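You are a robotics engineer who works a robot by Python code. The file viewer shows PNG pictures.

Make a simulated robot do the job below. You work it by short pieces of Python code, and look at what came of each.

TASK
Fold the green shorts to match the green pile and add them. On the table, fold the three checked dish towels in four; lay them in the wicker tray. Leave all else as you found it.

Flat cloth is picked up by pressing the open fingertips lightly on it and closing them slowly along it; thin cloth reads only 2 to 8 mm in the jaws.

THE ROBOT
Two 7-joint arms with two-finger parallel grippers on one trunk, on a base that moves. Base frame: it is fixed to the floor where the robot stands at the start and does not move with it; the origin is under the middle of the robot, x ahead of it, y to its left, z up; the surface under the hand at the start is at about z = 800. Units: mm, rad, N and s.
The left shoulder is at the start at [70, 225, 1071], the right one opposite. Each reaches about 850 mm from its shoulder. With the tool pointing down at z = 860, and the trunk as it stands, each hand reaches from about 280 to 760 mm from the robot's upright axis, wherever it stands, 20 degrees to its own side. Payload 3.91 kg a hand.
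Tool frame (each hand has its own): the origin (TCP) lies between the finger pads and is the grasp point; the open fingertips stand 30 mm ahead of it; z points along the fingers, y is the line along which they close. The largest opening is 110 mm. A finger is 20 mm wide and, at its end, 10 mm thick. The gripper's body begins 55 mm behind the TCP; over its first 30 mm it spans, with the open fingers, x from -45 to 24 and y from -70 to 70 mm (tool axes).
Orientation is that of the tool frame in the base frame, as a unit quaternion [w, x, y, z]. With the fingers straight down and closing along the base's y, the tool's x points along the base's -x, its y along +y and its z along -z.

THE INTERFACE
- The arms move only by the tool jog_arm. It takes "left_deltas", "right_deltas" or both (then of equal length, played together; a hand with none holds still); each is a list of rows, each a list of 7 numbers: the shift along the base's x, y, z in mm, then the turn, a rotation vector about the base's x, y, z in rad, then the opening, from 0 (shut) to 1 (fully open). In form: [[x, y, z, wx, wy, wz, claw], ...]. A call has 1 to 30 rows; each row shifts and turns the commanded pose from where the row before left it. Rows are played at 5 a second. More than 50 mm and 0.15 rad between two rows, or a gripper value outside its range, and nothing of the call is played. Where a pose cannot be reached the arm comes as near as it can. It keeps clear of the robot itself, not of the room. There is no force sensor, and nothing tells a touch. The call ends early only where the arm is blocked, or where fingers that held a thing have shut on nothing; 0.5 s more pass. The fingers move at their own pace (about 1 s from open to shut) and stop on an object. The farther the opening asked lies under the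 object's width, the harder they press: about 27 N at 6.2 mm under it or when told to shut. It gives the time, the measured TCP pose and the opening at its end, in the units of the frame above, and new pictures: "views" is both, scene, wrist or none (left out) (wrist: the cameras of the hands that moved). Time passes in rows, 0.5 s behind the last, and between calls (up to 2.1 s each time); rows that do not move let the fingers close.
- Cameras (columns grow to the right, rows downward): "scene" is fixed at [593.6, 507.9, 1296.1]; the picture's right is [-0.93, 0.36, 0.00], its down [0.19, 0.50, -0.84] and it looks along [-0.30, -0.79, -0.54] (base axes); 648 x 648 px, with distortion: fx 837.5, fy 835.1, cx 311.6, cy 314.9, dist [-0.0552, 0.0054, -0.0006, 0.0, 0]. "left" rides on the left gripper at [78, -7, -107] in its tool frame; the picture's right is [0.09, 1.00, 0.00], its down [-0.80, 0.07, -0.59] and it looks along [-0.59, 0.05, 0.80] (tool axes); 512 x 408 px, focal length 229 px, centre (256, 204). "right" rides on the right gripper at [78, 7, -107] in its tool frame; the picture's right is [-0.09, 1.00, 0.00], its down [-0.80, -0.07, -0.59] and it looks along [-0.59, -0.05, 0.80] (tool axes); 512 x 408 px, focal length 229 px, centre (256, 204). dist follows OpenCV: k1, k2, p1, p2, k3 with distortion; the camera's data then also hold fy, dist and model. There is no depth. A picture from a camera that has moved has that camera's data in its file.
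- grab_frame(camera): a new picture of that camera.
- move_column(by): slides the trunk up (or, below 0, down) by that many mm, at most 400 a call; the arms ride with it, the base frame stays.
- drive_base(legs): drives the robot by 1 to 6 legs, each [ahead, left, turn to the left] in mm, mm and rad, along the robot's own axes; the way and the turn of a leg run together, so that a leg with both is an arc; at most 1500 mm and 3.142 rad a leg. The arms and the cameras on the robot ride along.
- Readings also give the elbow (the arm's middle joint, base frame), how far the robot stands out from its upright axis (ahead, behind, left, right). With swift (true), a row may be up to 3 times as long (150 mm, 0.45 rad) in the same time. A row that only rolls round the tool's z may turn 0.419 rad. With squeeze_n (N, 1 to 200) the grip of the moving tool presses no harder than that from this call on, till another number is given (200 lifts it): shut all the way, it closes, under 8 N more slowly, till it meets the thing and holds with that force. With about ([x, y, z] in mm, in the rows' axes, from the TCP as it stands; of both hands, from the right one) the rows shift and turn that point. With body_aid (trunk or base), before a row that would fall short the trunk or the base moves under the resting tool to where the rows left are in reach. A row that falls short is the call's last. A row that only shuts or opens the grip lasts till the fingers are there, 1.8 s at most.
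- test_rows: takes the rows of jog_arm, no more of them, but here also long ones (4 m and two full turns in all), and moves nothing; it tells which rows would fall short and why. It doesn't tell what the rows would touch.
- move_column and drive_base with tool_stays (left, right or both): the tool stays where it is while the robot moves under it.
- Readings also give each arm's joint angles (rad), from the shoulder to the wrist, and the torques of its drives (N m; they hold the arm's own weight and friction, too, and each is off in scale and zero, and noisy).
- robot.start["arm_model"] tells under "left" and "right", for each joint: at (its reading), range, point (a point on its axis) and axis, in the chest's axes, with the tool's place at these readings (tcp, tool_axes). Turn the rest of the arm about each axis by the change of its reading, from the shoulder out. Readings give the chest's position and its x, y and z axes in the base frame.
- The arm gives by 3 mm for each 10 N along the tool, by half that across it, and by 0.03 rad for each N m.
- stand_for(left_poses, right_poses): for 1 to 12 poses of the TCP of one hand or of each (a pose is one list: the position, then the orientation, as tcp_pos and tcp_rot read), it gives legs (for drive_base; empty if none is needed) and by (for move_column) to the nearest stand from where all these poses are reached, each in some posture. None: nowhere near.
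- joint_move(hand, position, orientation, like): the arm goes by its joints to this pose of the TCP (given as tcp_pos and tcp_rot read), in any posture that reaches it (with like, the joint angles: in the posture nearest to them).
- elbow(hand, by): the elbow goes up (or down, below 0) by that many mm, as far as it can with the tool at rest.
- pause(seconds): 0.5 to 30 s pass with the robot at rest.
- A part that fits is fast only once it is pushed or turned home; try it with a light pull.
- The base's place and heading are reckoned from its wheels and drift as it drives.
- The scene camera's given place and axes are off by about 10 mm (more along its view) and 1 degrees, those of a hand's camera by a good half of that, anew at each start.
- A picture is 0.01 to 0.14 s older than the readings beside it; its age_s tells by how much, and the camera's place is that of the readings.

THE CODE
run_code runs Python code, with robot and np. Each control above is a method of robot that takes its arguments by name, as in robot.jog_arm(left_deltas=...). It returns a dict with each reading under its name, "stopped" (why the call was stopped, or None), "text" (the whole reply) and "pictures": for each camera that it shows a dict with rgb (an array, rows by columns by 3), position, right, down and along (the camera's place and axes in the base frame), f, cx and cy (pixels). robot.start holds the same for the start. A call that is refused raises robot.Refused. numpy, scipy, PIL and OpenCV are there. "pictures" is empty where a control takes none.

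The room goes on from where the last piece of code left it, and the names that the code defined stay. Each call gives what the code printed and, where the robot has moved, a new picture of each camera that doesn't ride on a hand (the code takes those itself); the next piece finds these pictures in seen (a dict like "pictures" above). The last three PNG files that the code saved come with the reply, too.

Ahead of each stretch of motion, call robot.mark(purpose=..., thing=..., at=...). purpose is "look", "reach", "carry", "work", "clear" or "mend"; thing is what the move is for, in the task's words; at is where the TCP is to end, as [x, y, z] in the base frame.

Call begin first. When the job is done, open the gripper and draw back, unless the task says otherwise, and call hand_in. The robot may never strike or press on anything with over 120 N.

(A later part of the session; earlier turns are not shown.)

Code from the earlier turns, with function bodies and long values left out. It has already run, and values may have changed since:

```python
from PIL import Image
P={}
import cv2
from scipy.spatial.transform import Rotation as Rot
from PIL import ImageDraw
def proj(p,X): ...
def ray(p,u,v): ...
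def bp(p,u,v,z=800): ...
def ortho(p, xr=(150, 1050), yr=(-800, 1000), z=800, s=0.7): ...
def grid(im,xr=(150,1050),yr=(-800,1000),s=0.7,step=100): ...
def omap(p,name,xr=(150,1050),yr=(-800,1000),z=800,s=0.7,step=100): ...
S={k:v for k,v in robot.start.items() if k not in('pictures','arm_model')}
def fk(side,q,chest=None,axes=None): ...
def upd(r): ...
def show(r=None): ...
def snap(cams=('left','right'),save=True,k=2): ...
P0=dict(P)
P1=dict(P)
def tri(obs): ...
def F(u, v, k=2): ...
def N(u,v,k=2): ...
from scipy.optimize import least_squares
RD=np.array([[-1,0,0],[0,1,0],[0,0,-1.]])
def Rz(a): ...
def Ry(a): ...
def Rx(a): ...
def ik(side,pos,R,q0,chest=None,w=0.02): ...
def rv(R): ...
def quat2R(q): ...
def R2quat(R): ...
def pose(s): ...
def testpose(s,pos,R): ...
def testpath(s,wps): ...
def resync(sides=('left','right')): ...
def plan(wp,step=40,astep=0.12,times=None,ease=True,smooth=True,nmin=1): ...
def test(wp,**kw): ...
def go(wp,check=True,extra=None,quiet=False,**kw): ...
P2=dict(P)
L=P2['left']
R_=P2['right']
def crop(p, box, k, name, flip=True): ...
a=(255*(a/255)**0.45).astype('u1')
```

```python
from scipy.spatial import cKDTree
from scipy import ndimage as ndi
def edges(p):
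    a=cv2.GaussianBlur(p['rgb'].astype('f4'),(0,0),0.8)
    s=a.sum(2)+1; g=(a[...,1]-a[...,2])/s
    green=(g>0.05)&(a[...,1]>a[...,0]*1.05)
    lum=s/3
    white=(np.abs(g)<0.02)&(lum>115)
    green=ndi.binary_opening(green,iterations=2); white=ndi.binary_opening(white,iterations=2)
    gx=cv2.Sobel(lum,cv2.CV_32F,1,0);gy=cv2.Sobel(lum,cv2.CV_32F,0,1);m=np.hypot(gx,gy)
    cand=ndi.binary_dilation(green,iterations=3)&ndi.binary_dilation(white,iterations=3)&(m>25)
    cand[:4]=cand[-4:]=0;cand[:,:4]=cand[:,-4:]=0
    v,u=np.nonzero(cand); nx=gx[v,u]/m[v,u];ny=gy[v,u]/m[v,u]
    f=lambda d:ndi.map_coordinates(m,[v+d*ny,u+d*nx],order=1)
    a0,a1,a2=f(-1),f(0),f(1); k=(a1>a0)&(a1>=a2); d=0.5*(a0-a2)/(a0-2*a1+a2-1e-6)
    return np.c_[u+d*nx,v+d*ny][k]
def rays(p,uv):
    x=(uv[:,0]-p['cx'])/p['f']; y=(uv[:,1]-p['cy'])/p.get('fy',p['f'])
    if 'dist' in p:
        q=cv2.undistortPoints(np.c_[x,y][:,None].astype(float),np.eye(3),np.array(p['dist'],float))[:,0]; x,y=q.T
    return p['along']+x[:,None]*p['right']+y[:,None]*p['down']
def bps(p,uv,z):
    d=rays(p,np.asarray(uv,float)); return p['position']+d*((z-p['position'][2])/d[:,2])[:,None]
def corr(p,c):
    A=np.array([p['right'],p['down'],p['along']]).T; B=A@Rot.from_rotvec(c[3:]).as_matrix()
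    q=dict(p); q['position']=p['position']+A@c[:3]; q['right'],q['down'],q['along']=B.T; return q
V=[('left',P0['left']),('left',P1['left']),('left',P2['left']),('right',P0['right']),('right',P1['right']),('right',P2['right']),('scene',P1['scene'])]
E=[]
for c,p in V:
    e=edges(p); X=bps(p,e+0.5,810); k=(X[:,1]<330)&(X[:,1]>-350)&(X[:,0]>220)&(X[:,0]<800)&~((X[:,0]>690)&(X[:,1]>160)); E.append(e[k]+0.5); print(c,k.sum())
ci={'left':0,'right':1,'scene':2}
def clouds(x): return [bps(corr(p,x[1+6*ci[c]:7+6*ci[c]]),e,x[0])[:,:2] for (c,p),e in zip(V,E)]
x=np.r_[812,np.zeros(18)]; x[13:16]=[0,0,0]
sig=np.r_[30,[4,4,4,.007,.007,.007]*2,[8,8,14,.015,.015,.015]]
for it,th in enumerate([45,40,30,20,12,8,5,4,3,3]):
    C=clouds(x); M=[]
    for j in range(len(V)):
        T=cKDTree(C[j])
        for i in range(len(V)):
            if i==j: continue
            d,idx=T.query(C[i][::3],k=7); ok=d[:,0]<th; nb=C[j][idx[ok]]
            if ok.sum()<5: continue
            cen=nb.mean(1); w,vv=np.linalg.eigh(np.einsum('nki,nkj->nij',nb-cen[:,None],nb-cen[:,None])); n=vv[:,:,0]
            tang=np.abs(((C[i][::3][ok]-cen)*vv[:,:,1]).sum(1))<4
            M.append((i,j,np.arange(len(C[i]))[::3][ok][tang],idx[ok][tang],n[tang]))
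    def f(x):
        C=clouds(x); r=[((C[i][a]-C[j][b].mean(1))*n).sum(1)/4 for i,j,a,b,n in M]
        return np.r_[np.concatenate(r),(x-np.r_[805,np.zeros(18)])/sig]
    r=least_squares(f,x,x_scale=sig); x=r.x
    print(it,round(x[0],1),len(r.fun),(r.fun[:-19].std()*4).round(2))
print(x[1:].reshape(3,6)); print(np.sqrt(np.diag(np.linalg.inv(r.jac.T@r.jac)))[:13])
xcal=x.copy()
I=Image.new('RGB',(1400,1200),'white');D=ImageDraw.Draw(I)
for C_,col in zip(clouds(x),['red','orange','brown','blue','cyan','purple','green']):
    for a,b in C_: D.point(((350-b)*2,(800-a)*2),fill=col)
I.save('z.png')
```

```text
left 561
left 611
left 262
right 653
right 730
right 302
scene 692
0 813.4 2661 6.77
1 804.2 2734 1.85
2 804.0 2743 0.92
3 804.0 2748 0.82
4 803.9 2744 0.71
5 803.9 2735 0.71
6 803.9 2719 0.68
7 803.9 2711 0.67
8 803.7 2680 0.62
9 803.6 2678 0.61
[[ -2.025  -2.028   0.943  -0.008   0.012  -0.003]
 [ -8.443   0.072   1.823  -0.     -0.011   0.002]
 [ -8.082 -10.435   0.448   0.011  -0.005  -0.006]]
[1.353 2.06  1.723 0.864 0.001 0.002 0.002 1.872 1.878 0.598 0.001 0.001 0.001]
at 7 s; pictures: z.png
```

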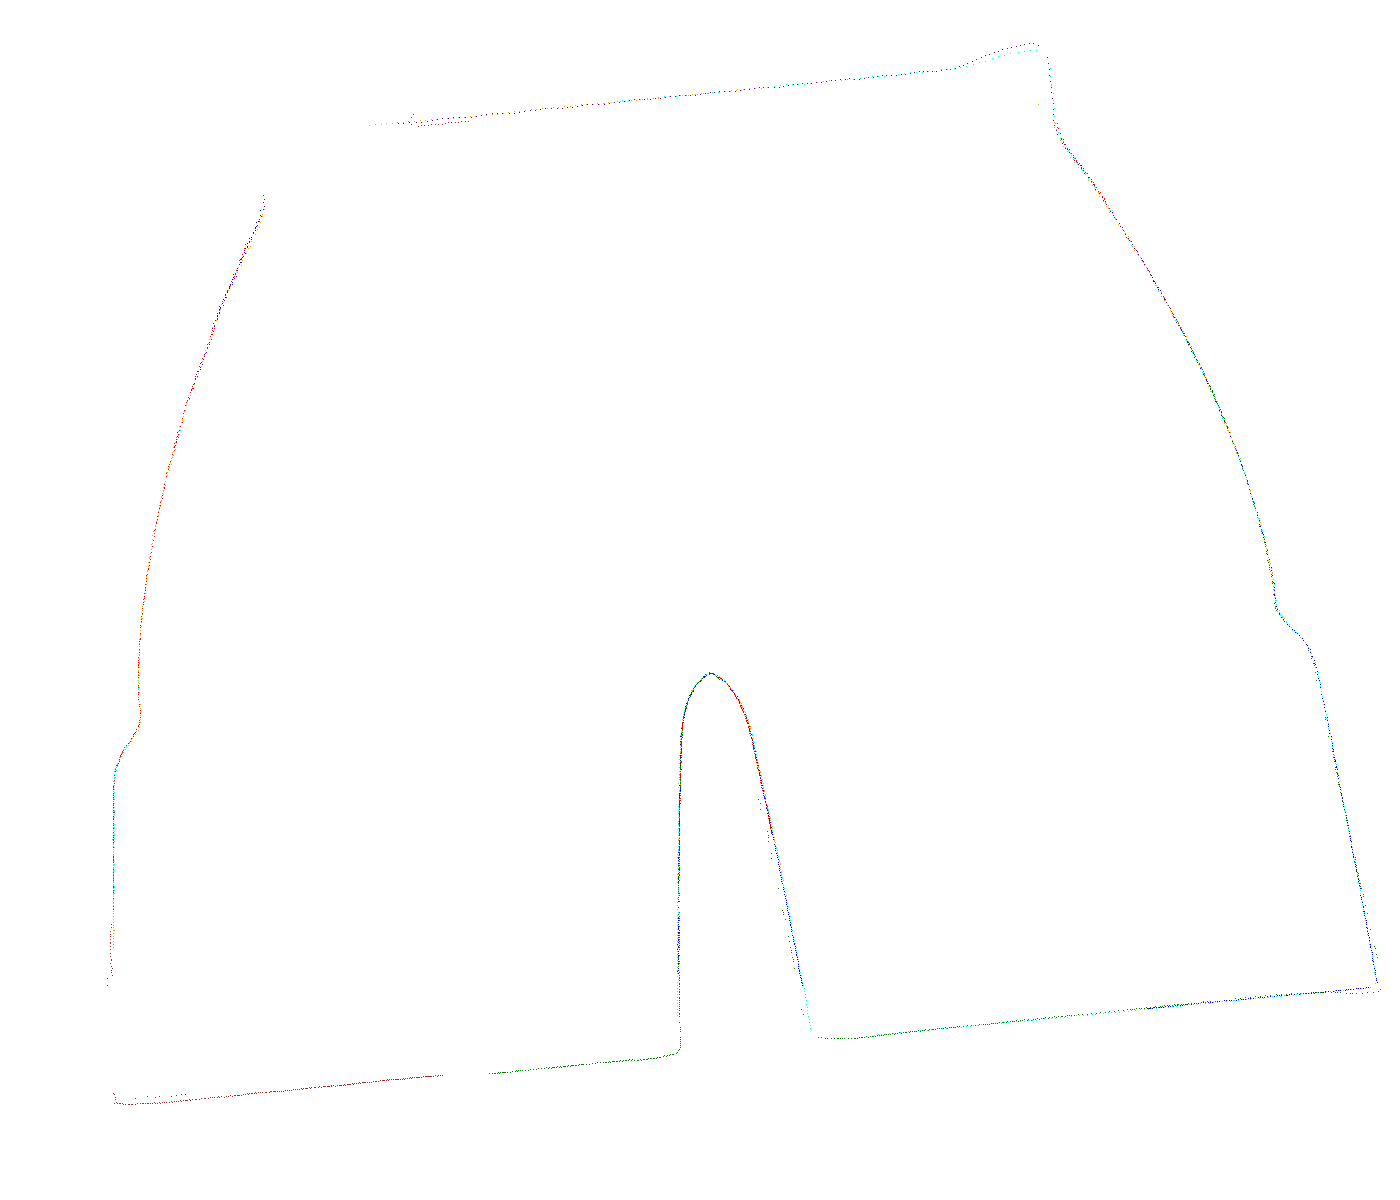

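```python
CAL={c:xcal[1+6*i:7+6*i].copy() for c,i in ci.items()}
def cal(c,p): return corr(p,CAL[c])
Q0={c:cal(c,P0[c]) for c in P0};Q1={c:cal(c,P1[c]) for c in P1};Q2={c:cal(c,P2[c]) for c in P2}
def F(u,v,k=2): return (512-(u/k), 408-(v/k))
def N(u,v,k=2): return (u/k,v/k)
for s in ['left','right']:
    p,R=pose(s)
    for nm,cam in [('raw',P2[s]),('cal',Q2[s])]:
        print(s,nm,[((np.array([512,408])-proj(cam,p+R@np.array([x_,y_,30]))[0])*2).round(0).tolist() for x_,y_ in [(10,55),(-10,55),(10,-55),(-10,-55)]])
print('orange BR',tri([(Q1['left'],*F(708,366)),(Q2['right'],*F(420,486))]))
print('orange BL',tri([(Q1['left'],*F(418,378)),(Q2['right'],*F(192,492))]))
print('waist L',tri([(Q1['left'],*F(529,429)),(Q2['right'],*F(351,613))]))
print('pile waist corner',tri([(Q1['left'],*F(244,523)),(Q0['left'],*N(936,426)),(Q2['right'],*F(26,654))]))
print('pile hem corner',tri([(Q1['left'],*F(314,582)),(Q0['left'],*N(843,345)),(Q2['right'],*F(14,716))]))
print('tray FR',tri([(Q1['left'],*F(381,392)),(Q2['right'],*F(241,566))]))
print('tray FL',tri([(Q1['left'],*F(148,392)),(Q2['right'],*F(76,552))]))
print('tray NR',tri([(Q1['left'],*F(358,512)),(Q2['right'],*F(124,652))]))
xr,yr=(200,850),(300,800)
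a=omap(Q1['left'],None,xr,yr,z=825,s=1.4,step=50); b=omap(Q2['left'],None,xr,yr,z=825,s=1.4,step=50)
I=Image.new('RGB',(a.width*2,a.height)); I.paste(a,(0,0)); I.paste(b,(a.width,0)); I.save('z.png')
```

```text
left raw [[347.0, 479.0], [364.0, 429.0], [681.0, 506.0], [673.0, 452.0]]
left cal [[346.0, 476.0], [364.0, 427.0], [682.0, 505.0], [675.0, 451.0]]
right raw [[348.0, 506.0], [355.0, 452.0], [682.0, 479.0], [665.0, 429.0]]
right cal [[313.0, 509.0], [323.0, 454.0], [653.0, 480.0], [638.0, 429.0]]
orange BR (array([ 675.712,   49.719, 1026.668]), [array([-1.3,  2.1]), array([ 1.2, -1.9])])
orange BL (array([ 642.345,  315.655, 1015.547]), [array([-0.2,  0.4]), array([ 0.3, -0.3])])
waist L (array([739.14 , 214.785, 806.433]), [array([-0.3,  0.8]), array([ 0.7, -0.8])])
pile waist corner (array([560.754, 541.632, 822.502]), [array([-0.3,  0.5]), array([0. , 0.2]), array([ 0.8, -0.6])])
pile hem corner (array([501.093, 432.822, 825.099]), [array([-0.2,  0.2]), array([0.1, 0.9]), array([ 0.8, -0.9])])
tray FR (array([764.113, 429.019, 831.537]), [array([-0.1,  0.2]), array([ 0.2, -0.2])])
tray FL (array([735.002, 765.929, 827.737]), [array([ 0., -0.]), array([-0.,  0.])])
tray NR (array([584.746, 405.65 , 833.672]), [array([-0.7,  1.3]), array([ 1.6, -1.2])])
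at 7 s; pictures: z.png
```

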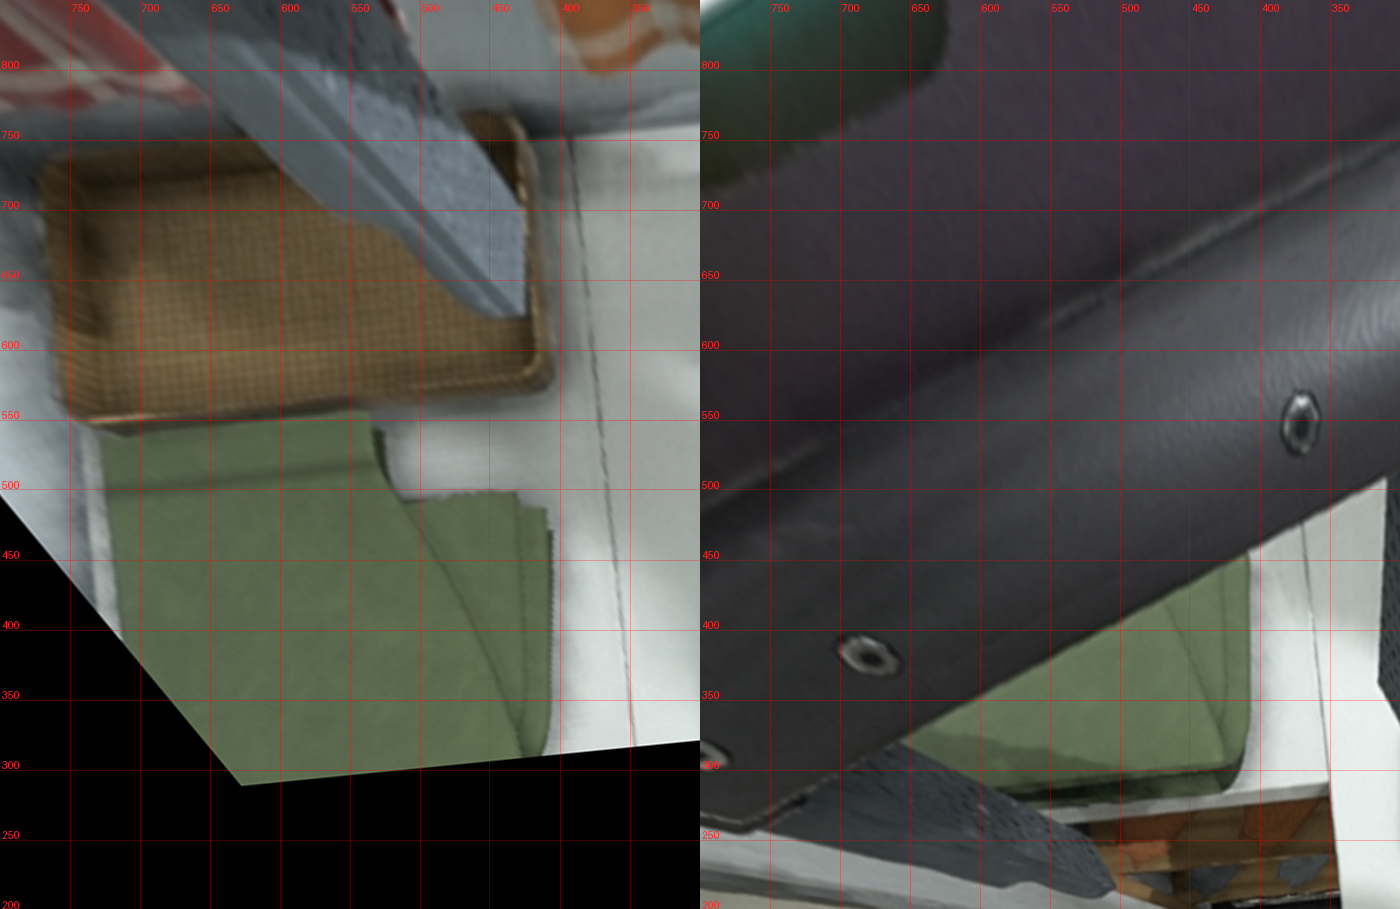

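```python
ZT=801.
PH=np.radians(5.7); O=np.array([463.5,-5,0])
def SH(u,v,z): return O+Rz(PH)@np.array([u,v,z],float)
def tool(yaw,tilt=0,roll=0): return Rz(yaw)@Rx(roll)@Ry(-tilt)@RD
def tcp_for(tip,R):
    # tip = lowest edge of the fingertips
    x=R[:,0]; s=0 if abs(x[2])<0.05 else -np.sign(x[2])*10
    return np.array(tip,float)-R@np.array([s,0,30])
def virt(wps,base,dz=0):
    b=S['robot x, y, heading']; out=[]
    for p,R,g in wps:
        A=Rz(b[2]-base[2]); out.append((A@(np.array(p)-[base[0],base[1],dz])+[b[0],b[1],0],A@R,g))
    return out
RN=tool(PH); RF=tool(PH+.1,.68)
for hd in [.25,.35,.45]:
 for bx,by,trav in [(15,20,380),(15,20,430),(40,-20,380)]:
  B0=(bx,by,hd); B1=(bx+trav*np.sin(PH),by-trav*np.cos(PH),hd)
  l=virt([(tcp_for(SH(-165,282,ZT+60),RN),RN,.45),(tcp_for(SH(-165,282,ZT),RN),RN,.45),(tcp_for(SH(-165,200,ZT+100),RN),RN,0)],B0)+virt([(tcp_for(SH(-165,-250,ZT+8),RN),RN,0)],B1)
  r=virt([(tcp_for(SH(250,166,ZT+50),RF),RF,.45),(tcp_for(SH(250,166,ZT),RF),RF,.45),(tcp_for(SH(250,130,ZT+50),RF),RF,0)],B0)+virt([(tcp_for(SH(250,-135,ZT+8),RF),RF,0)],B1)
  print(hd,bx,by,trav,[w[0].round(0).tolist() for w in l[1::2]],[w[0].round(0).tolist() for w in r[1::2]],test({'left':l,'right':r})[:420])
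```

```text
0.25 15 20 380 [[309.0, 170.0, 831.0], [286.0, 20.0, 839.0]] [[690.0, -6.0, 831.0], [702.0, 72.0, 839.0]] 22 rows: right hand would fall short: row 21, 22 (row 21: the arm would meet the robot's body; short by 18.0 mm and 0.0 rad; the last pose is in reach with the trunk moved by -200.0 mm; with body_aid the robot looks for a place from which the rows are in reach)
0.25 15 20 430 [[309.0, 170.0, 831.0], [293.0, 69.0, 839.0]] [[690.0, -6.0, 831.0], [710.0, 121.0, 839.0]] 26 rows: right hand would fall short: row 25, 26 (row 25: the arm is stretched; short by 48.0 mm and 0.0 rad; the last pose is in reach with the trunk moved by -200.0 mm; with body_aid the robot looks for a place from which the rows are in reach)
0.25 40 -20 380 [[294.0, 215.0, 831.0], [272.0, 65.0, 839.0]] [[676.0, 39.0, 831.0], [688.0, 117.0, 839.0]] 22 rows: right hand would fall short: row 21, 22 (row 21: the arm would meet the robot's body; short by 35.0 mm and 0.0 rad; the last pose is in reach with the trunk moved by -100.0 mm; with body_aid the robot looks for a place from which the rows are in reach)
0.35 15 20 380 [[324.0, 139.0, 831.0], [286.0, -9.0, 839.0]] [[686.0, -75.0, 831.0], [706.0, 1.0, 839.0]] 21 rows: every row is in reach
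0.35 15 20 430 [[324.0, 139.0, 831.0], [299.0, 40.0, 839.0]] [[686.0, -75.0, 831.0], [718.0, 50.0, 839.0]] 25 rows: right hand would fall short: row 24, 25 (row 24: the arm would meet the robot's body; short by 29.0 mm and 0.0 rad; the last pose is in reach with the trunk moved by -100.0 mm; with body_aid the robot looks for a place from which the rows are in reach)
0.35 40 -20 380 [[314.0, 185.0, 831.0], [276.0, 37.0, 839.0]] [[676.0, -29.0, 831.0], [696.0, 48.0, 839.0]] 21 rows: right hand would fall short: row 21 (row 21: the arm would meet the robot's body; short by 14.0 mm and 0.0 rad; the last pose is in reach with the trunk moved by -150.0 mm; with body_aid the robot looks for a place from which the rows are in reach)
0.45 15 20 380 [[336.0, 106.0, 831.0], [284.0, -37.0, 839.0]] [[675.0, -143.0, 831.0], [702.0, -69.0, 839.0]] 21 rows: every row is in reach
0.45 15 20 430 [[336.0, 106.0, 831.0], [301.0, 10.0, 839.0]] [[675.0, -143.0, 831.0], [719.0, -22.0, 839.0]] 25 rows: left hand would fall short: row 3 (row 3: joint 3, 4, 5 at its end (1 is at the shoulder); short by 28.0 mm and 0.052 rad; another posture of the arm reaches the last pose; with body_aid the robot looks for a place from which the rows are in reach)
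right hand would fall short: row 25 (row 25: the arm is stretched; short by 9.0 mm and 0.0 rad; the last pose is in reach with the trunk moved by -150.0 mm; with 
0.45 40 -20 380 [[331.0, 153.0, 831.0], [279.0, 10.0, 839.0]] [[670.0, -96.0, 831.0], [697.0, -22.0, 839.0]] 21 rows: every row is in reach
at 7 s; pictures: scene
```

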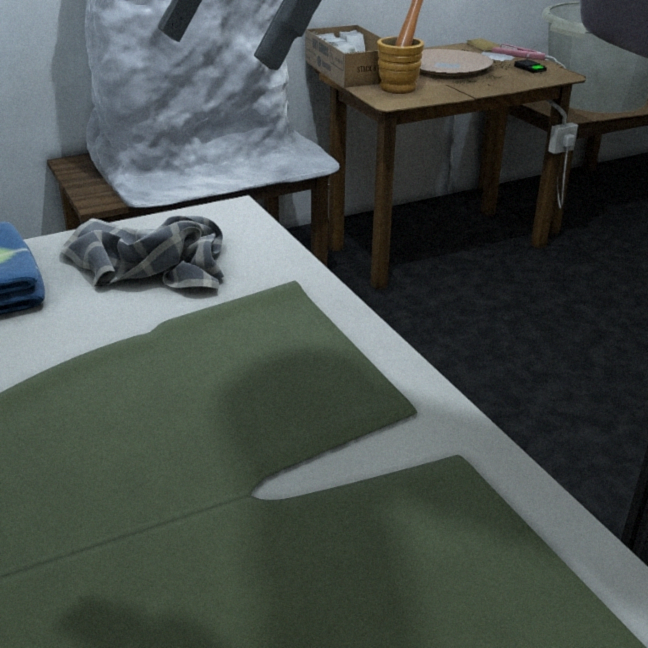

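```python
def wrap(a): return (a+np.pi)%(2*np.pi)-np.pi
def drive(*targets,**kw):
    b=np.array(S['robot x, y, heading'],float); b0=b.copy(); legs=[]
    for t in targets:
        d=Rz(-b[2])@np.array([t[0]-b[0],t[1]-b[1],0]); th=wrap(t[2]-b[2])
        if abs(th)>1e-3:   # a leg with way and turn is an arc
            d=Rz(-th/2)@d*(th/2)/np.sin(th/2)
        legs.append([float(d[0]),float(d[1]),float(th)]); b=np.array(t,float)
    r=upd(robot.drive_base(legs=legs,**kw)); b1=np.array(S['robot x, y, heading'],float)
    if 'tool_stays' in kw: resync()
    else:
        A=Rz(b1[2]-b0[2])
        resync()
    print('base',b1,'stopped',r['stopped'],'t',S['time_s'],'L',S['left_tcp_pos'],'R',S['right_tcp_pos'],S['left_grip_width'],S['right_grip_width'])
    return r
def snapc(cams=('left','right'),save=True):
    snap(cams,save)
    return {c:cal(c,P[c]) for c in cams}
hd=.45;bx,by,trav=30,-30,330
B0=(bx,by,hd); B1=(bx+trav*np.sin(PH),by-trav*np.cos(PH),hd)
l=virt([(tcp_for(SH(-165,282,ZT+60),RN),RN,.45),(tcp_for(SH(-165,282,ZT),RN),RN,.45),(tcp_for(SH(-165,200,ZT+100),RN),RN,0)],B0)+virt([(tcp_for(SH(-165,-250,ZT+8),RN),RN,0)],B1)
r=virt([(tcp_for(SH(250,166,ZT+50),RF),RF,.45),(tcp_for(SH(250,166,ZT),RF),RF,.45),(tcp_for(SH(250,130,ZT+50),RF),RF,0)],B0)+virt([(tcp_for(SH(250,-135,ZT+8),RF),RF,0)],B1)
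t=test({'left':l,'right':r}); print(t,B1)
assert 'short' not in t
robot.mark(purpose='reach',thing='the green shorts',at=tcp_for(SH(-165,282,ZT),RN).tolist())
r=drive(B0); print(r['text'])
```

```text
21 rows: every row is in reach (np.float64(62.77551741540087), np.float64(-358.3683380872047), 0.45)
base [ 25.3  -36.1    0.44] stopped None t 8.9 L [67.4, 395.7, 1001.5] R [470.9, 33.9, 1171.9] 110.0 110.0
time_s: 8.9
left_tcp_pos: [67.4, 395.7, 1001.5]
left_tcp_rot: [0.0, -0.453, 0.891, 0.001]
left_grip_width: 110.0
left_joint angles: [1.669, 1.977, -1.911, 2.484, -1.445, -0.227, 2.566]
left_joint torques: [1.45, -0.96, 4.8, 1.19, -0.14, -0.02, 0.21]
left_elbow: [-216.0, 414.0, 1305.0]
right_tcp_pos: [470.9, 33.9, 1171.9]
right_tcp_rot: [0.315, -0.384, 0.857, 0.14]
right_grip_width: 110.0
right_joint angles: [2.342, 1.009, -2.098, 2.498, -0.991, -0.262, 2.609]
right_joint torques: [13.28, -2.41, 3.59, -4.51, 0.51, -0.53, -0.06]
right_elbow: [413.0, -369.0, 1436.0]
trunk travel left (down, up): [-816.0, 124.0]
robot x, y, heading: [25.3, -36.1, 0.44]
stands out: [480.0, 260.0, 580.0, 540.0]
chest position: [31.3, -30.3, 1320.9]
chest axes: [[0.903, 0.4296, -0.002], [-0.4296, 0.903, -0.0006], [0.0016, 0.0013, 1.0]]
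at 9 s; pictures: scene
```

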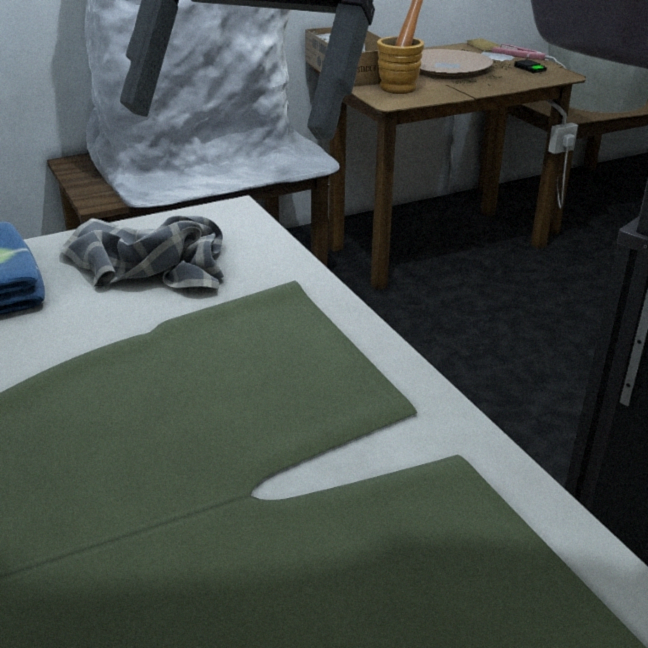

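```python
Q3=snapc()
```

```text
at 9 s; pictures: left.png, right.png
```

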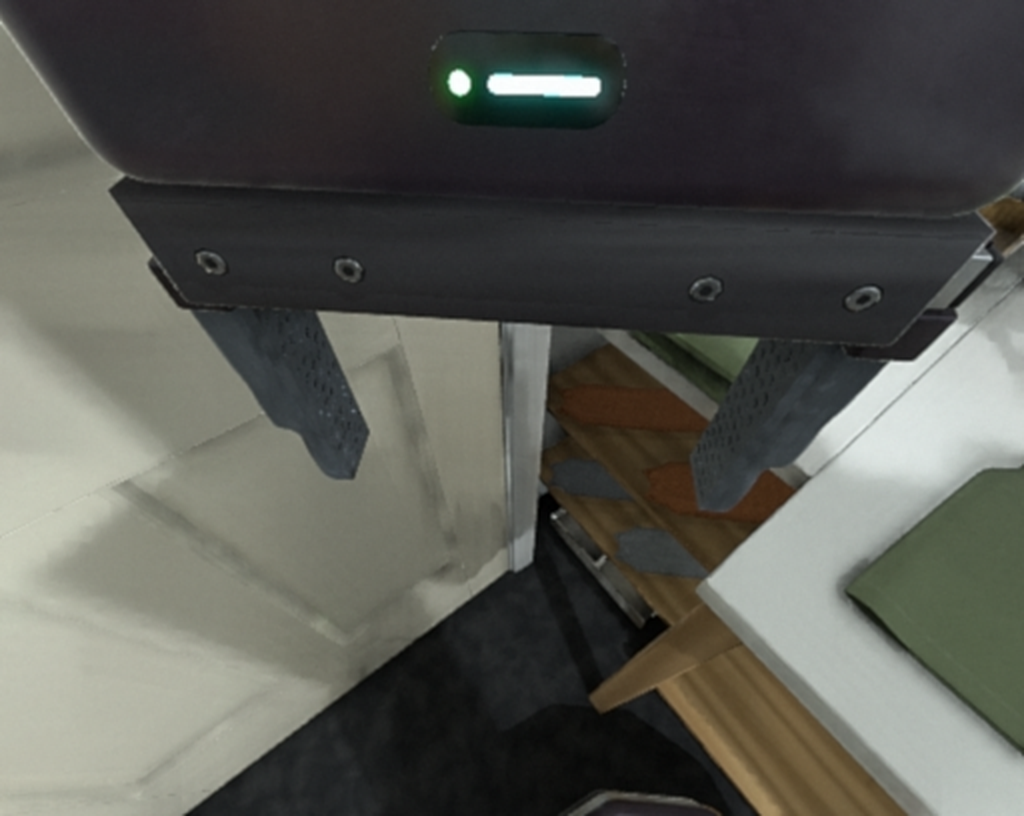

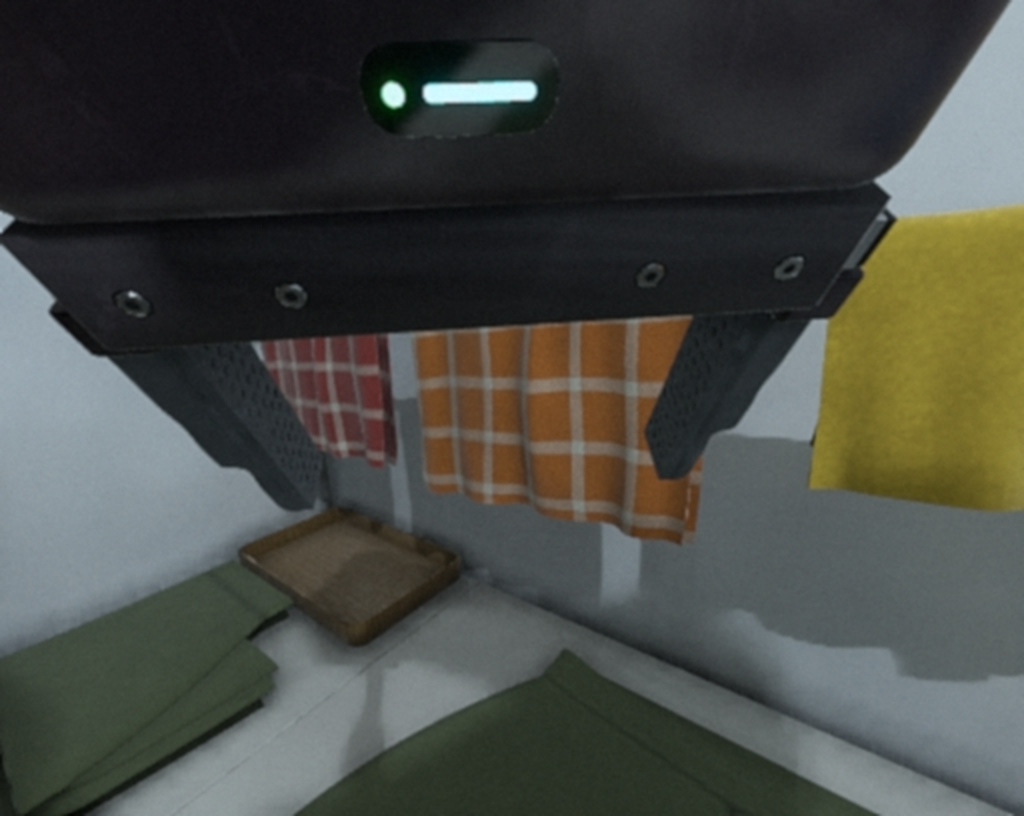

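```python
def UV(p): return (Rz(-PH)@np.array(p))
L=Q3['left'];R_=Q3['right']
for z in [100,200,300,400]:
    print(z,[UV(bp(L,*F(*uv),z=z)).round(0) for uv in [(660,690),(765,815),(660,615),(545,478)]], np.linalg.norm(bp(L,*F(600,793),z=z)[:2]-[25,-36]).round(0))
print('table edge',UV(bp(L,*F(697,587),z=801)),UV(bp(L,*F(935,812),z=801)),'leg',bp(L,*F(600,712),z=0),bp(L,*F(590,698),z=0))
print('frame',bp(L,*F(516,572),z=0),bp(L,*F(533,560),z=0),tri([(L,*F(533,560)),(Q2['left'],*F(430,612))]))
print('red BR front',tri([(R_,*F(385,466)),(Q2['right'],*F(136,483))]))
print('red BR back',tri([(R_,*F(397,463)),(Q2['right'],*F(152,477))]))
print('orange BR front',tri([(R_,*F(683,544)),(Q2['right'],*F(408,488))]))
print('orange BL',tri([(R_,*F(432,491)),(Q2['right'],*F(192,492)),(Q1['left'],*F(418,378))]))
print('yellow BL',tri([(R_,*F(810,487)),(Q2['right'],*F(472,431))]))
print('waist L',bp(R_,*F(565,649),z=806),'hem',bp(L,*F(846,592),z=803))
omap(R_,'z.png',(200,850),(100,900),z=825,s=1.4,step=50)
```

```text
100 [array([333., 242., 100.]), array([340.,  18., 100.]), array([431., 333., 100.]), array([439., 719., 100.])] 265.0
200 [array([306., 250., 200.]), array([313.,  49., 200.]), array([394., 332., 200.]), array([401., 680., 200.])] 273.0
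300 [array([279., 258., 300.]), array([285.,  79., 300.]), array([358., 331., 300.]), array([364., 640., 300.])] 281.0
400 [array([252., 266., 400.]), array([257., 109., 400.]), array([321., 330., 400.]), array([326., 601., 400.])] 290.0
table edge [205.276 323.509 801.   ] [215.194 181.421 801.   ] leg [205.426 300.436   0.   ] [202.334 330.022   0.   ]
frame [202.237 625.853   0.   ] [252.347 629.467   0.   ] (array([256.309, 636.278, -18.829]), [array([0.2, 0.3]), array([-0.3, -0.2])])
red BR front (array([ 659.028,  433.208, 1010.803]), [array([-0.1, -0. ]), array([ 0.2, -0. ])])
red BR back (array([ 662.476,  408.566, 1018.982]), [array([-0.4, -0. ]), array([ 0.5, -0. ])])
orange BR front (array([ 680.451,   63.308, 1025.683]), [array([ 0.1, -0.1]), array([-0. ,  0.1])])
orange BL (array([ 643.288,  315.897, 1014.483]), [array([0.4, 0.3]), array([-0.1, -0.6]), array([-0.3,  0.4])])
yellow BL (array([ 685.751,   -9.032, 1086.278]), [array([ 0.1, -0.1]), array([-0. ,  0.1])])
waist L [741.346 223.606 806.   ] hem [249.903 291.993 803.   ]
at 9 s; pictures: z.png
```

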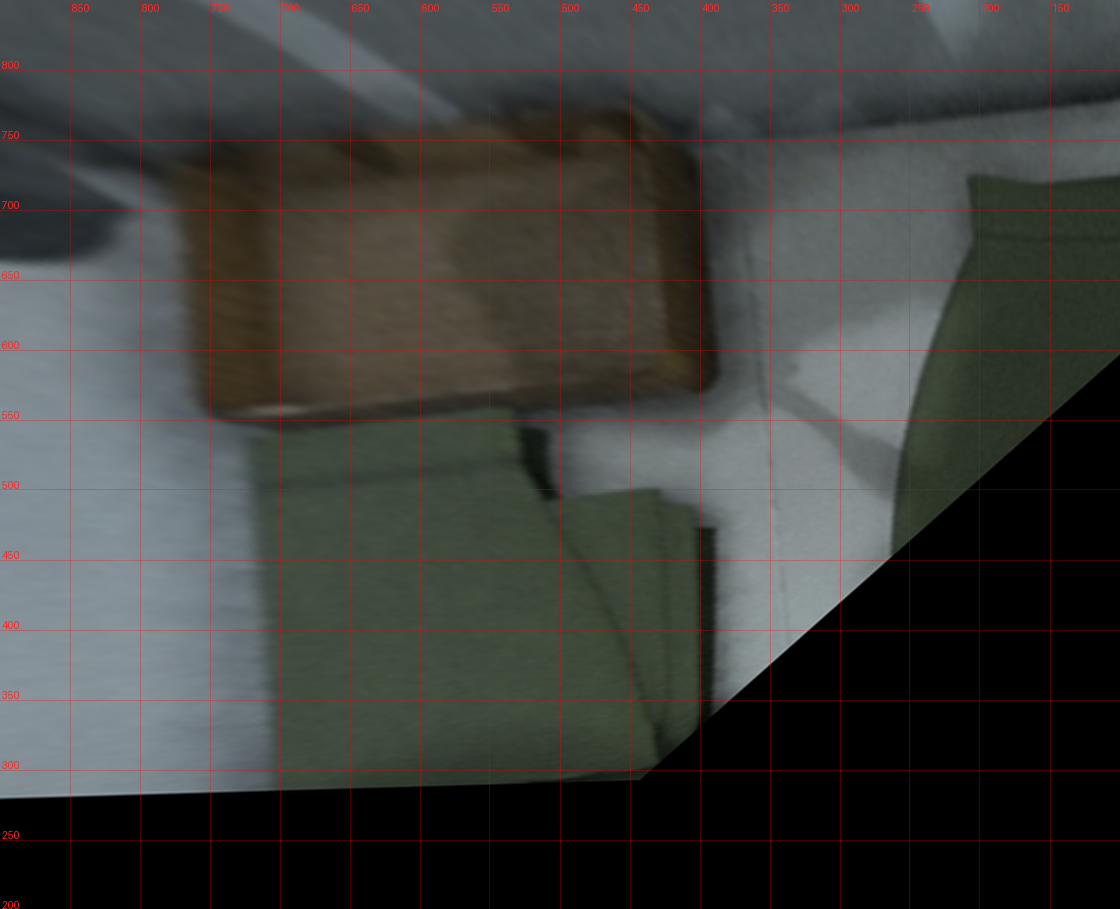

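```python
RN=tool(PH); RF=tool(PH+.05,.62)
N0=tcp_for(SH(-165,282,ZT),RN); F0=tcp_for(SH(254,166,ZT),RF); print(N0,F0)
up=lambda h:np.array([0,0,h],float)
g=50/110
wp={'left':[([190,310,930],tool(.5),.7),(N0+up(40),RN,g)],'right':[([545,120,960],tool(.4,.66),.7),(F0+up(35)-[8,0,0],RF,g)]}
print(test(wp))
robot.mark(purpose='reach',thing='the green shorts',at=N0.tolist())
go(wp); Q4=snapc(); print(S['left_elbow'],S['right_elbow'],S['stands out'])
```

```text
[271.308 259.218 831.   ] [690.568 184.023 831.227]
12 rows: every row is in reach
left 12 rows; at [271.5 258.9 870.5] err [ 0.2 -0.3 -0.5] rot [-0.     0.004  0.005] w 49.8 q [1.311, 0.752, -1.95, 1.977, -1.122, -0.389, 2.403]
right 12 rows; at [683.  184.1 865.4] err [ 0.4  0.1 -0.8] rot [-0.001  0.    -0.001] w 49.2 q [1.244, 0.082, -1.869, 0.778, -0.761, -0.534, 2.512]
[114.0, 469.0, 1254.0] [447.0, -89.0, 1219.0] [720.0, 260.0, 490.0, 310.0]
at 12 s; pictures: scene, left.png, right.png
```

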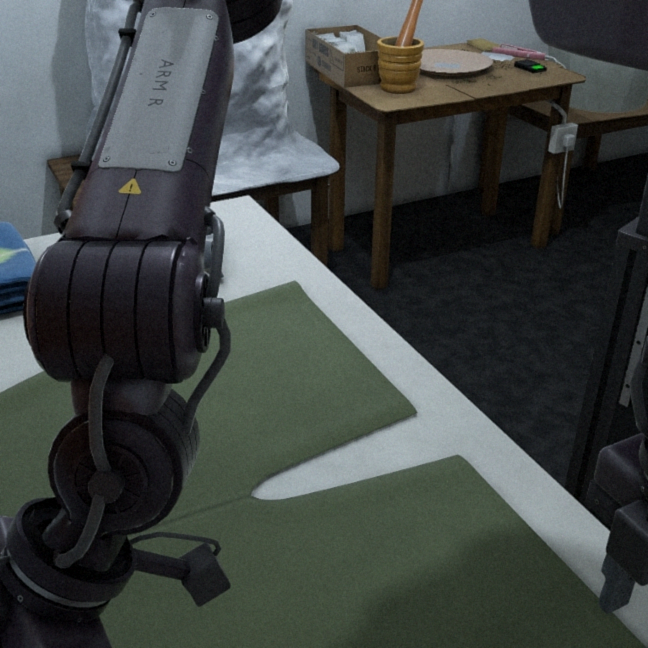

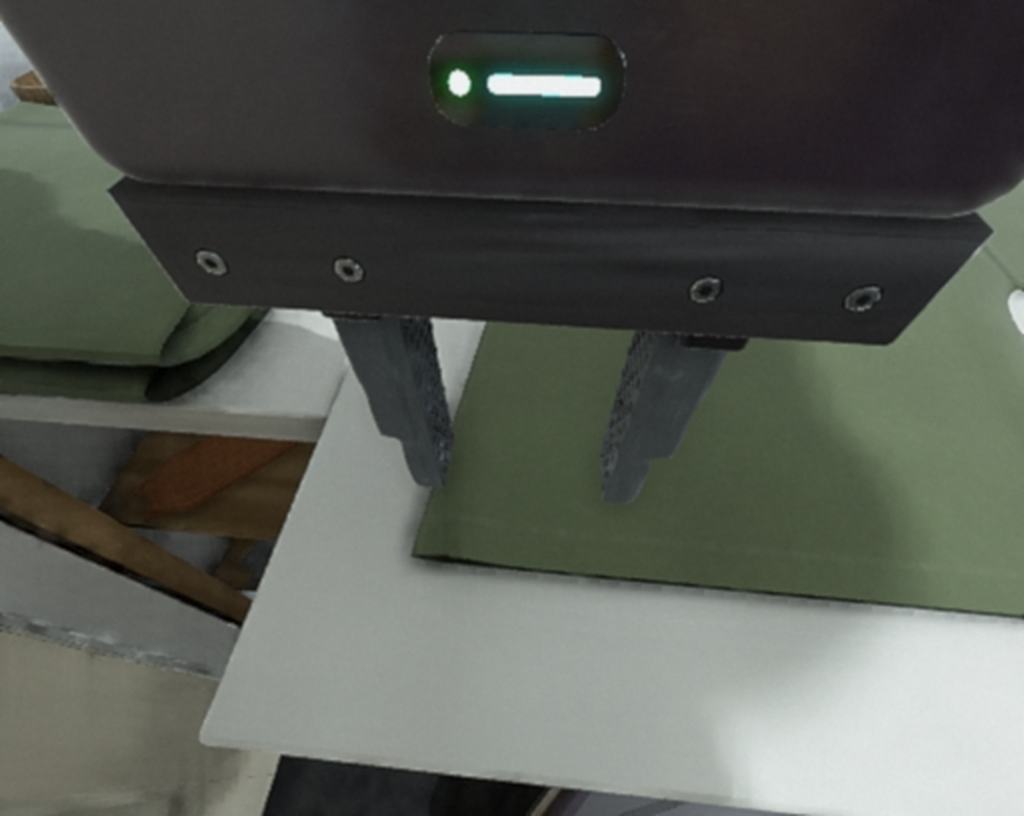

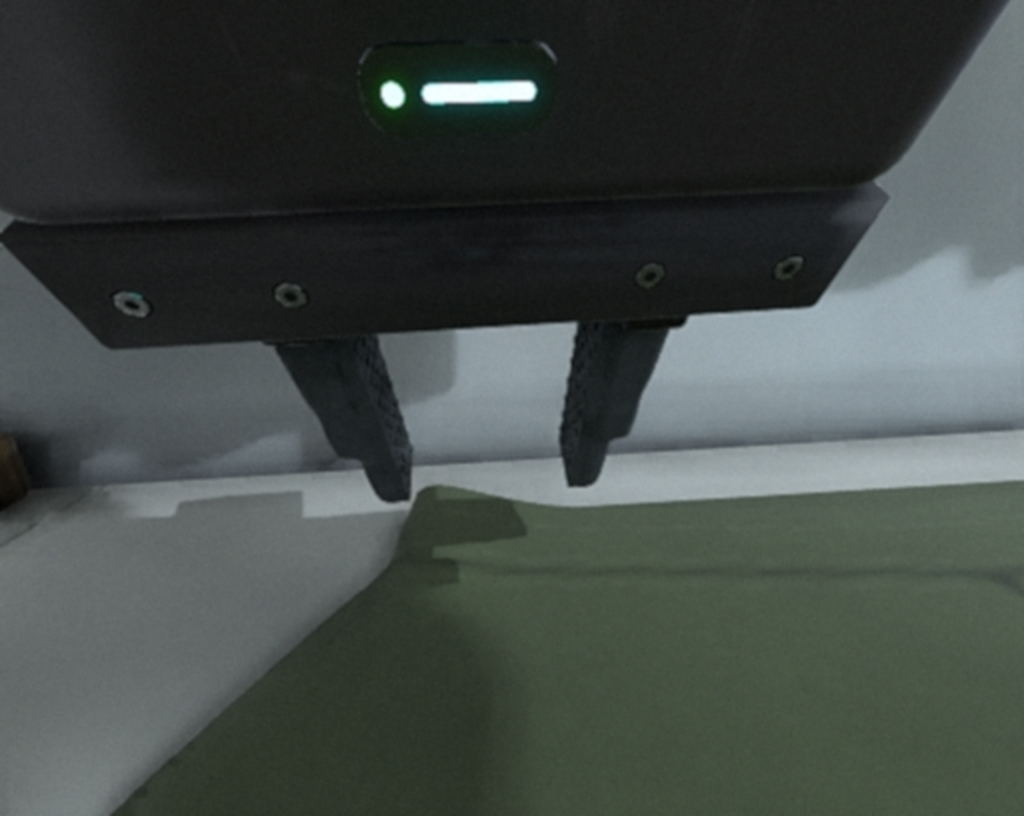

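```python
def tipsxy(p,R,w):
    return [[p+R@np.array([x_,sg*(w/2+t),30]) for x_,t in [(10,0),(10,10),(-10,10),(-10,0)]] for sg in(1,-1)]
def overlay(cam,polys,name=None,k=2,col='red',flip=True):
    a=cam['rgb'][::-1,::-1] if flip else cam['rgb']
    I=Image.fromarray(a).resize((a.shape[1]*k,a.shape[0]*k),Image.BICUBIC);D=ImageDraw.Draw(I)
    for pl in polys:
        uv=proj(cam,np.array(pl))[0]
        if flip: uv=np.array([512,408])-uv
        q=[tuple(a) for a in uv*k]; D.line(q+[q[0]],fill=col)
    if name: I.save(name)
    return I
overlay(Q4['left'],tipsxy(N0,RN,50)+tipsxy(*pose('left'),49.8),k=3).crop((450,450,1150,1000)).resize((1400,1100)).save('z.png')
overlay(Q4['right'],tipsxy(F0,RF,50)+tipsxy(*pose('right'),49.2),k=3).crop((400,550,1100,1100)).resize((1400,1100)).save('z2.png')
print(bp(Q4['left'],*F(411,556),z=803),bp(Q4['right'],*F(393,562),z=803),S['left_joint torques'],S['right_joint torques'])
```

```text
[244.832 293.586 803.   ] [700.098 223.537 803.   ] [12.62, 1.18, 5.82, 1.83, 0.01, -0.18, 0.12] [28.67, -0.45, 3.17, -0.76, 0.38, -0.36, -0.01]
at 12 s; pictures: z.png, z2.png
```

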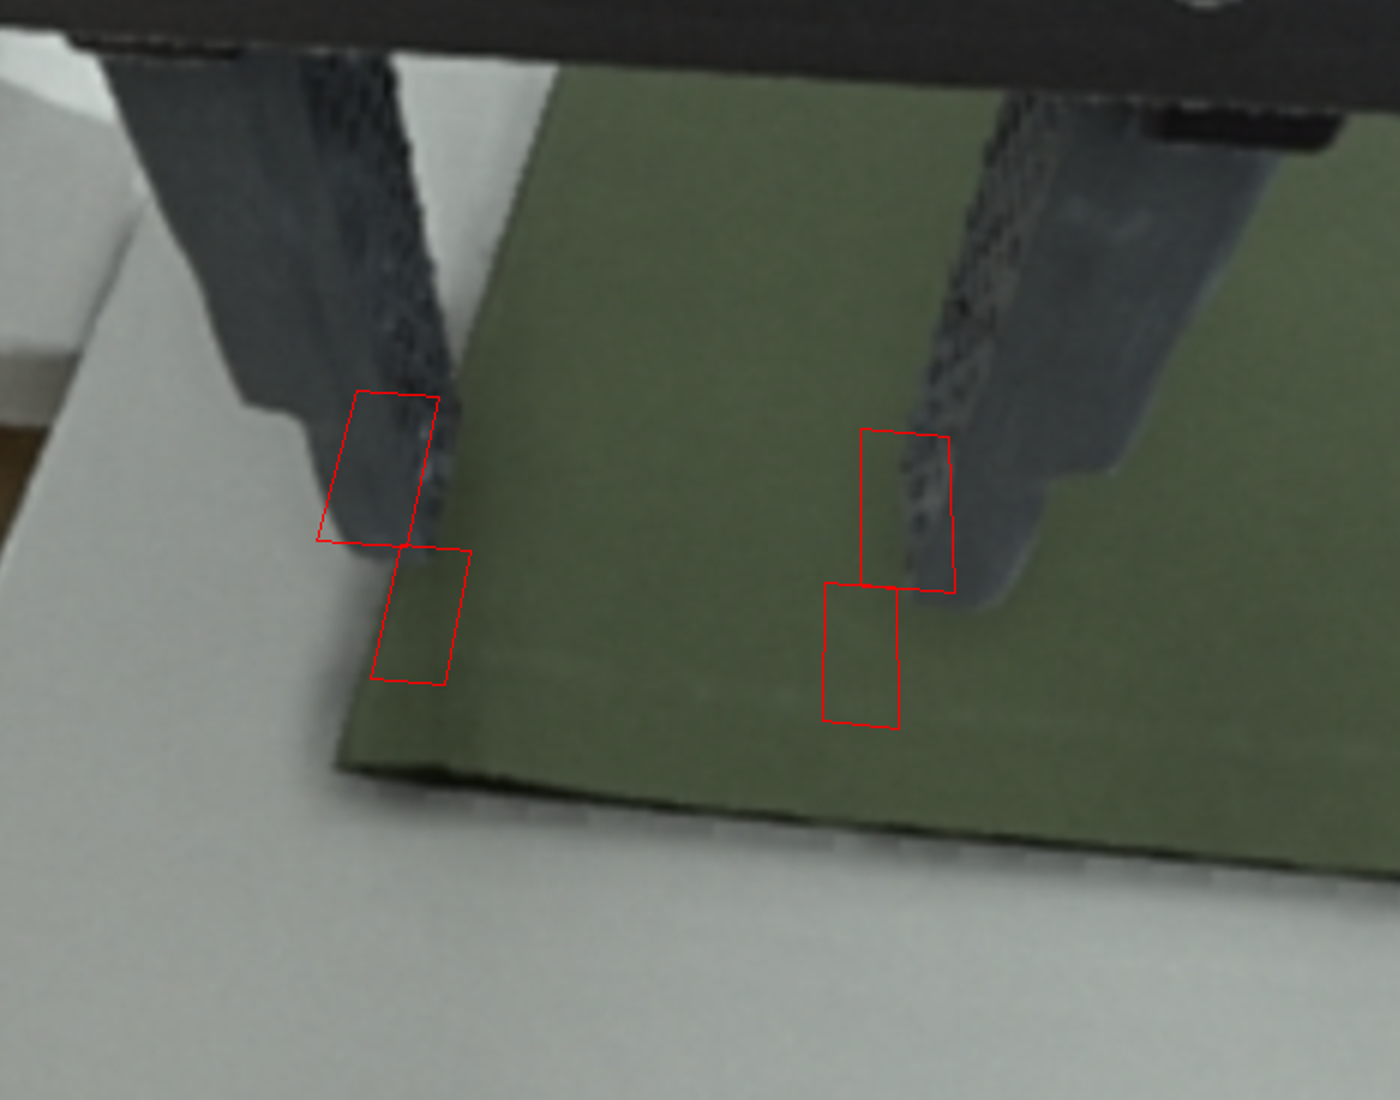

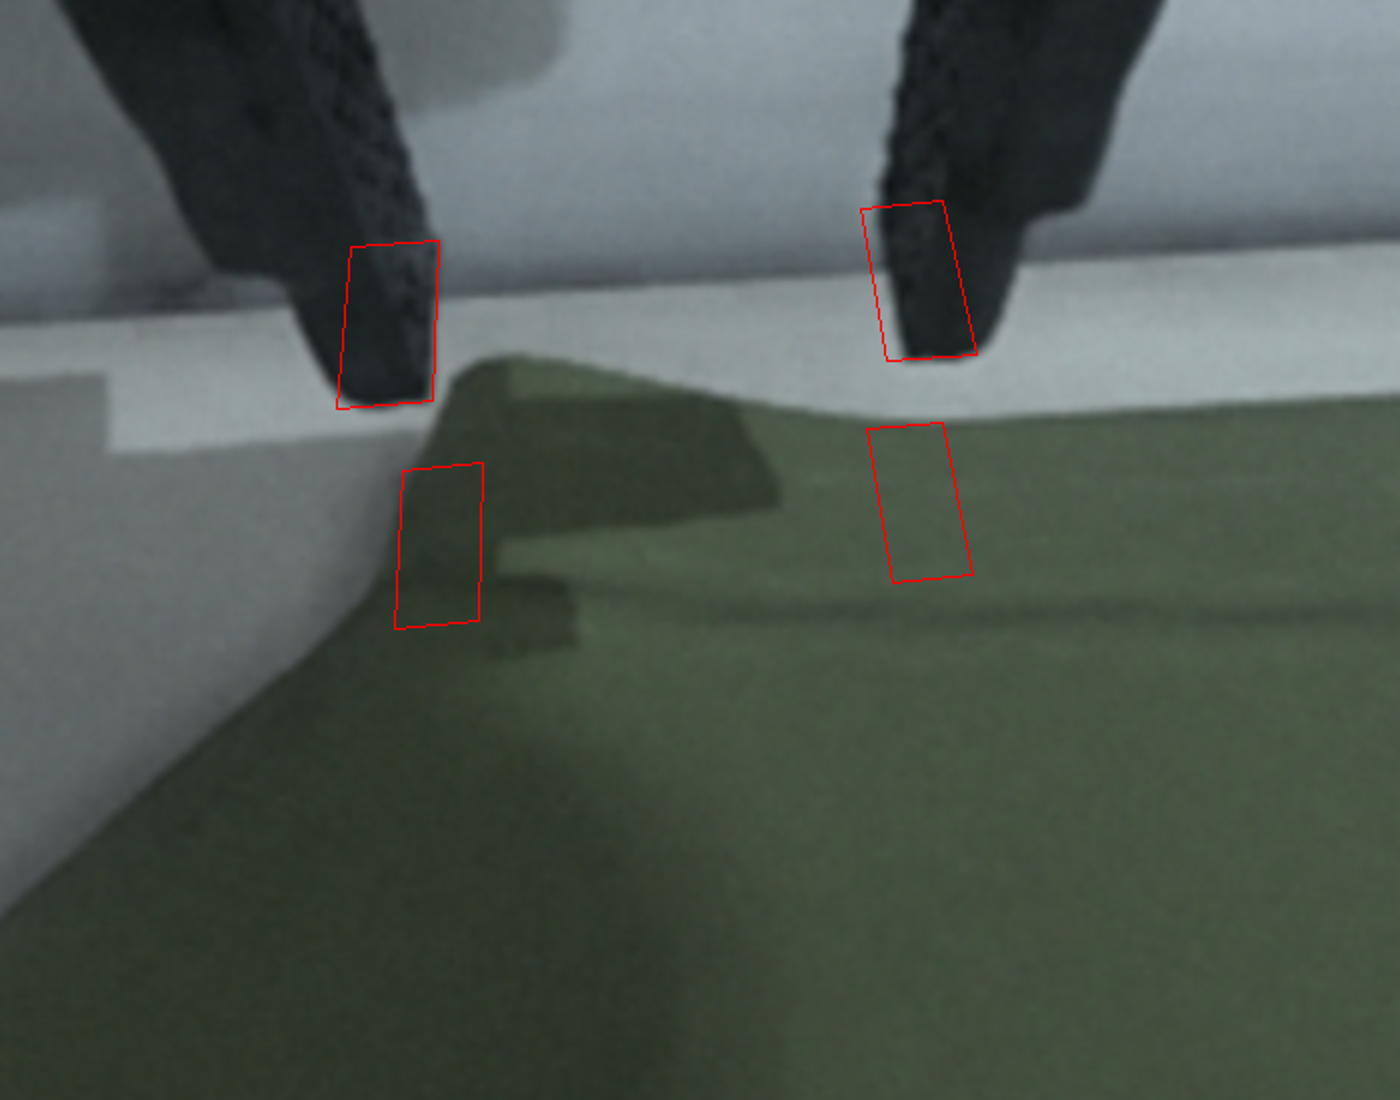

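```python
P4={c:P[c] for c in('left','right')}
FT=[]
for s,off,near,far in [('left',(450,450),(673.5,584.5),(681,425)),('right',(400,550),(665.5,380),(658.5,220))]:
    p,R=pose(s)
    for xx,uv in [(10,near),(-10,far)]:
        FT.append((s,P4[s],p+R@np.array([xx,0,30]),np.array([512-(off[0]+uv[0]/2)/3,408-(off[1]+uv[1]/2)/3])))
def f2(x):
    return np.r_[f(x),np.concatenate([(proj(corr(p,x[1+6*ci[s]:7+6*ci[s]]),X)[0]-uv)/0.4 for s,p,X,uv in FT])]
r=least_squares(f2,xcal,x_scale=sig); print(r.x[0],r.x[1:].reshape(3,6),r.fun[-8:],r.fun[:-27].std()*4)
xcal=r.x; CAL={c:xcal[1+6*i:7+6*i].copy() for c,i in ci.items()}
Q4={c:cal(c,P4[c]) for c in P4}
print(bp(Q4['left'],*F(411,556),z=803),bp(Q4['right'],*F(393,562),z=803))
```

```text
801.8966447422612 [[ 2.103 -0.297  2.841 -0.005  0.011 -0.004]
 [-7.854 -0.291  2.359 -0.001 -0.009  0.004]
 [-9.283 -8.288 -4.113  0.011 -0.004 -0.006]] [ 2.421  0.975 -0.419 -0.266 -2.028  0.499 -0.071 -0.924] 0.7518545860186522
[245.915 297.533 803.   ] [699.938 224.345 803.   ]
at 12 s; pictures: none, as the robot has not moved
```

```python
N0=np.array([268.5,263.5,829.5]); F0=np.array([693,189.5,829.7])
robot.mark(purpose='reach',thing='the green shorts',at=N0.tolist())
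go({'left':[(N0,RN,g)],'right':[(F0,RF,g)]},step=14)
print(S['left_joint torques'],S['right_joint torques'])
Q5=snapc()
```

```text
left 4 rows; at [268.4 262.7 832.4] err [-0.1 -0.8  2.9] rot [-0.002 -0.002  0.003] w 49.8 q [1.23, 0.733, -1.976, 1.876, -1.019, -0.426, 2.306]
right 4 rows; at [692.9 190.  833.1] err [-0.1  0.5  3.4] rot [-0.002 -0.006 -0.003] w 49.2 q [1.147, -0.063, -1.876, 0.463, -0.654, -0.44, 2.381]
[9.76, 1.8, 3.66, 1.76, -0.12, 0.36, 0.04] [21.93, -0.9, 1.37, -1.0, 0.35, 0.14, 0.04]
at 13 s; pictures: scene, left.png, right.png
```

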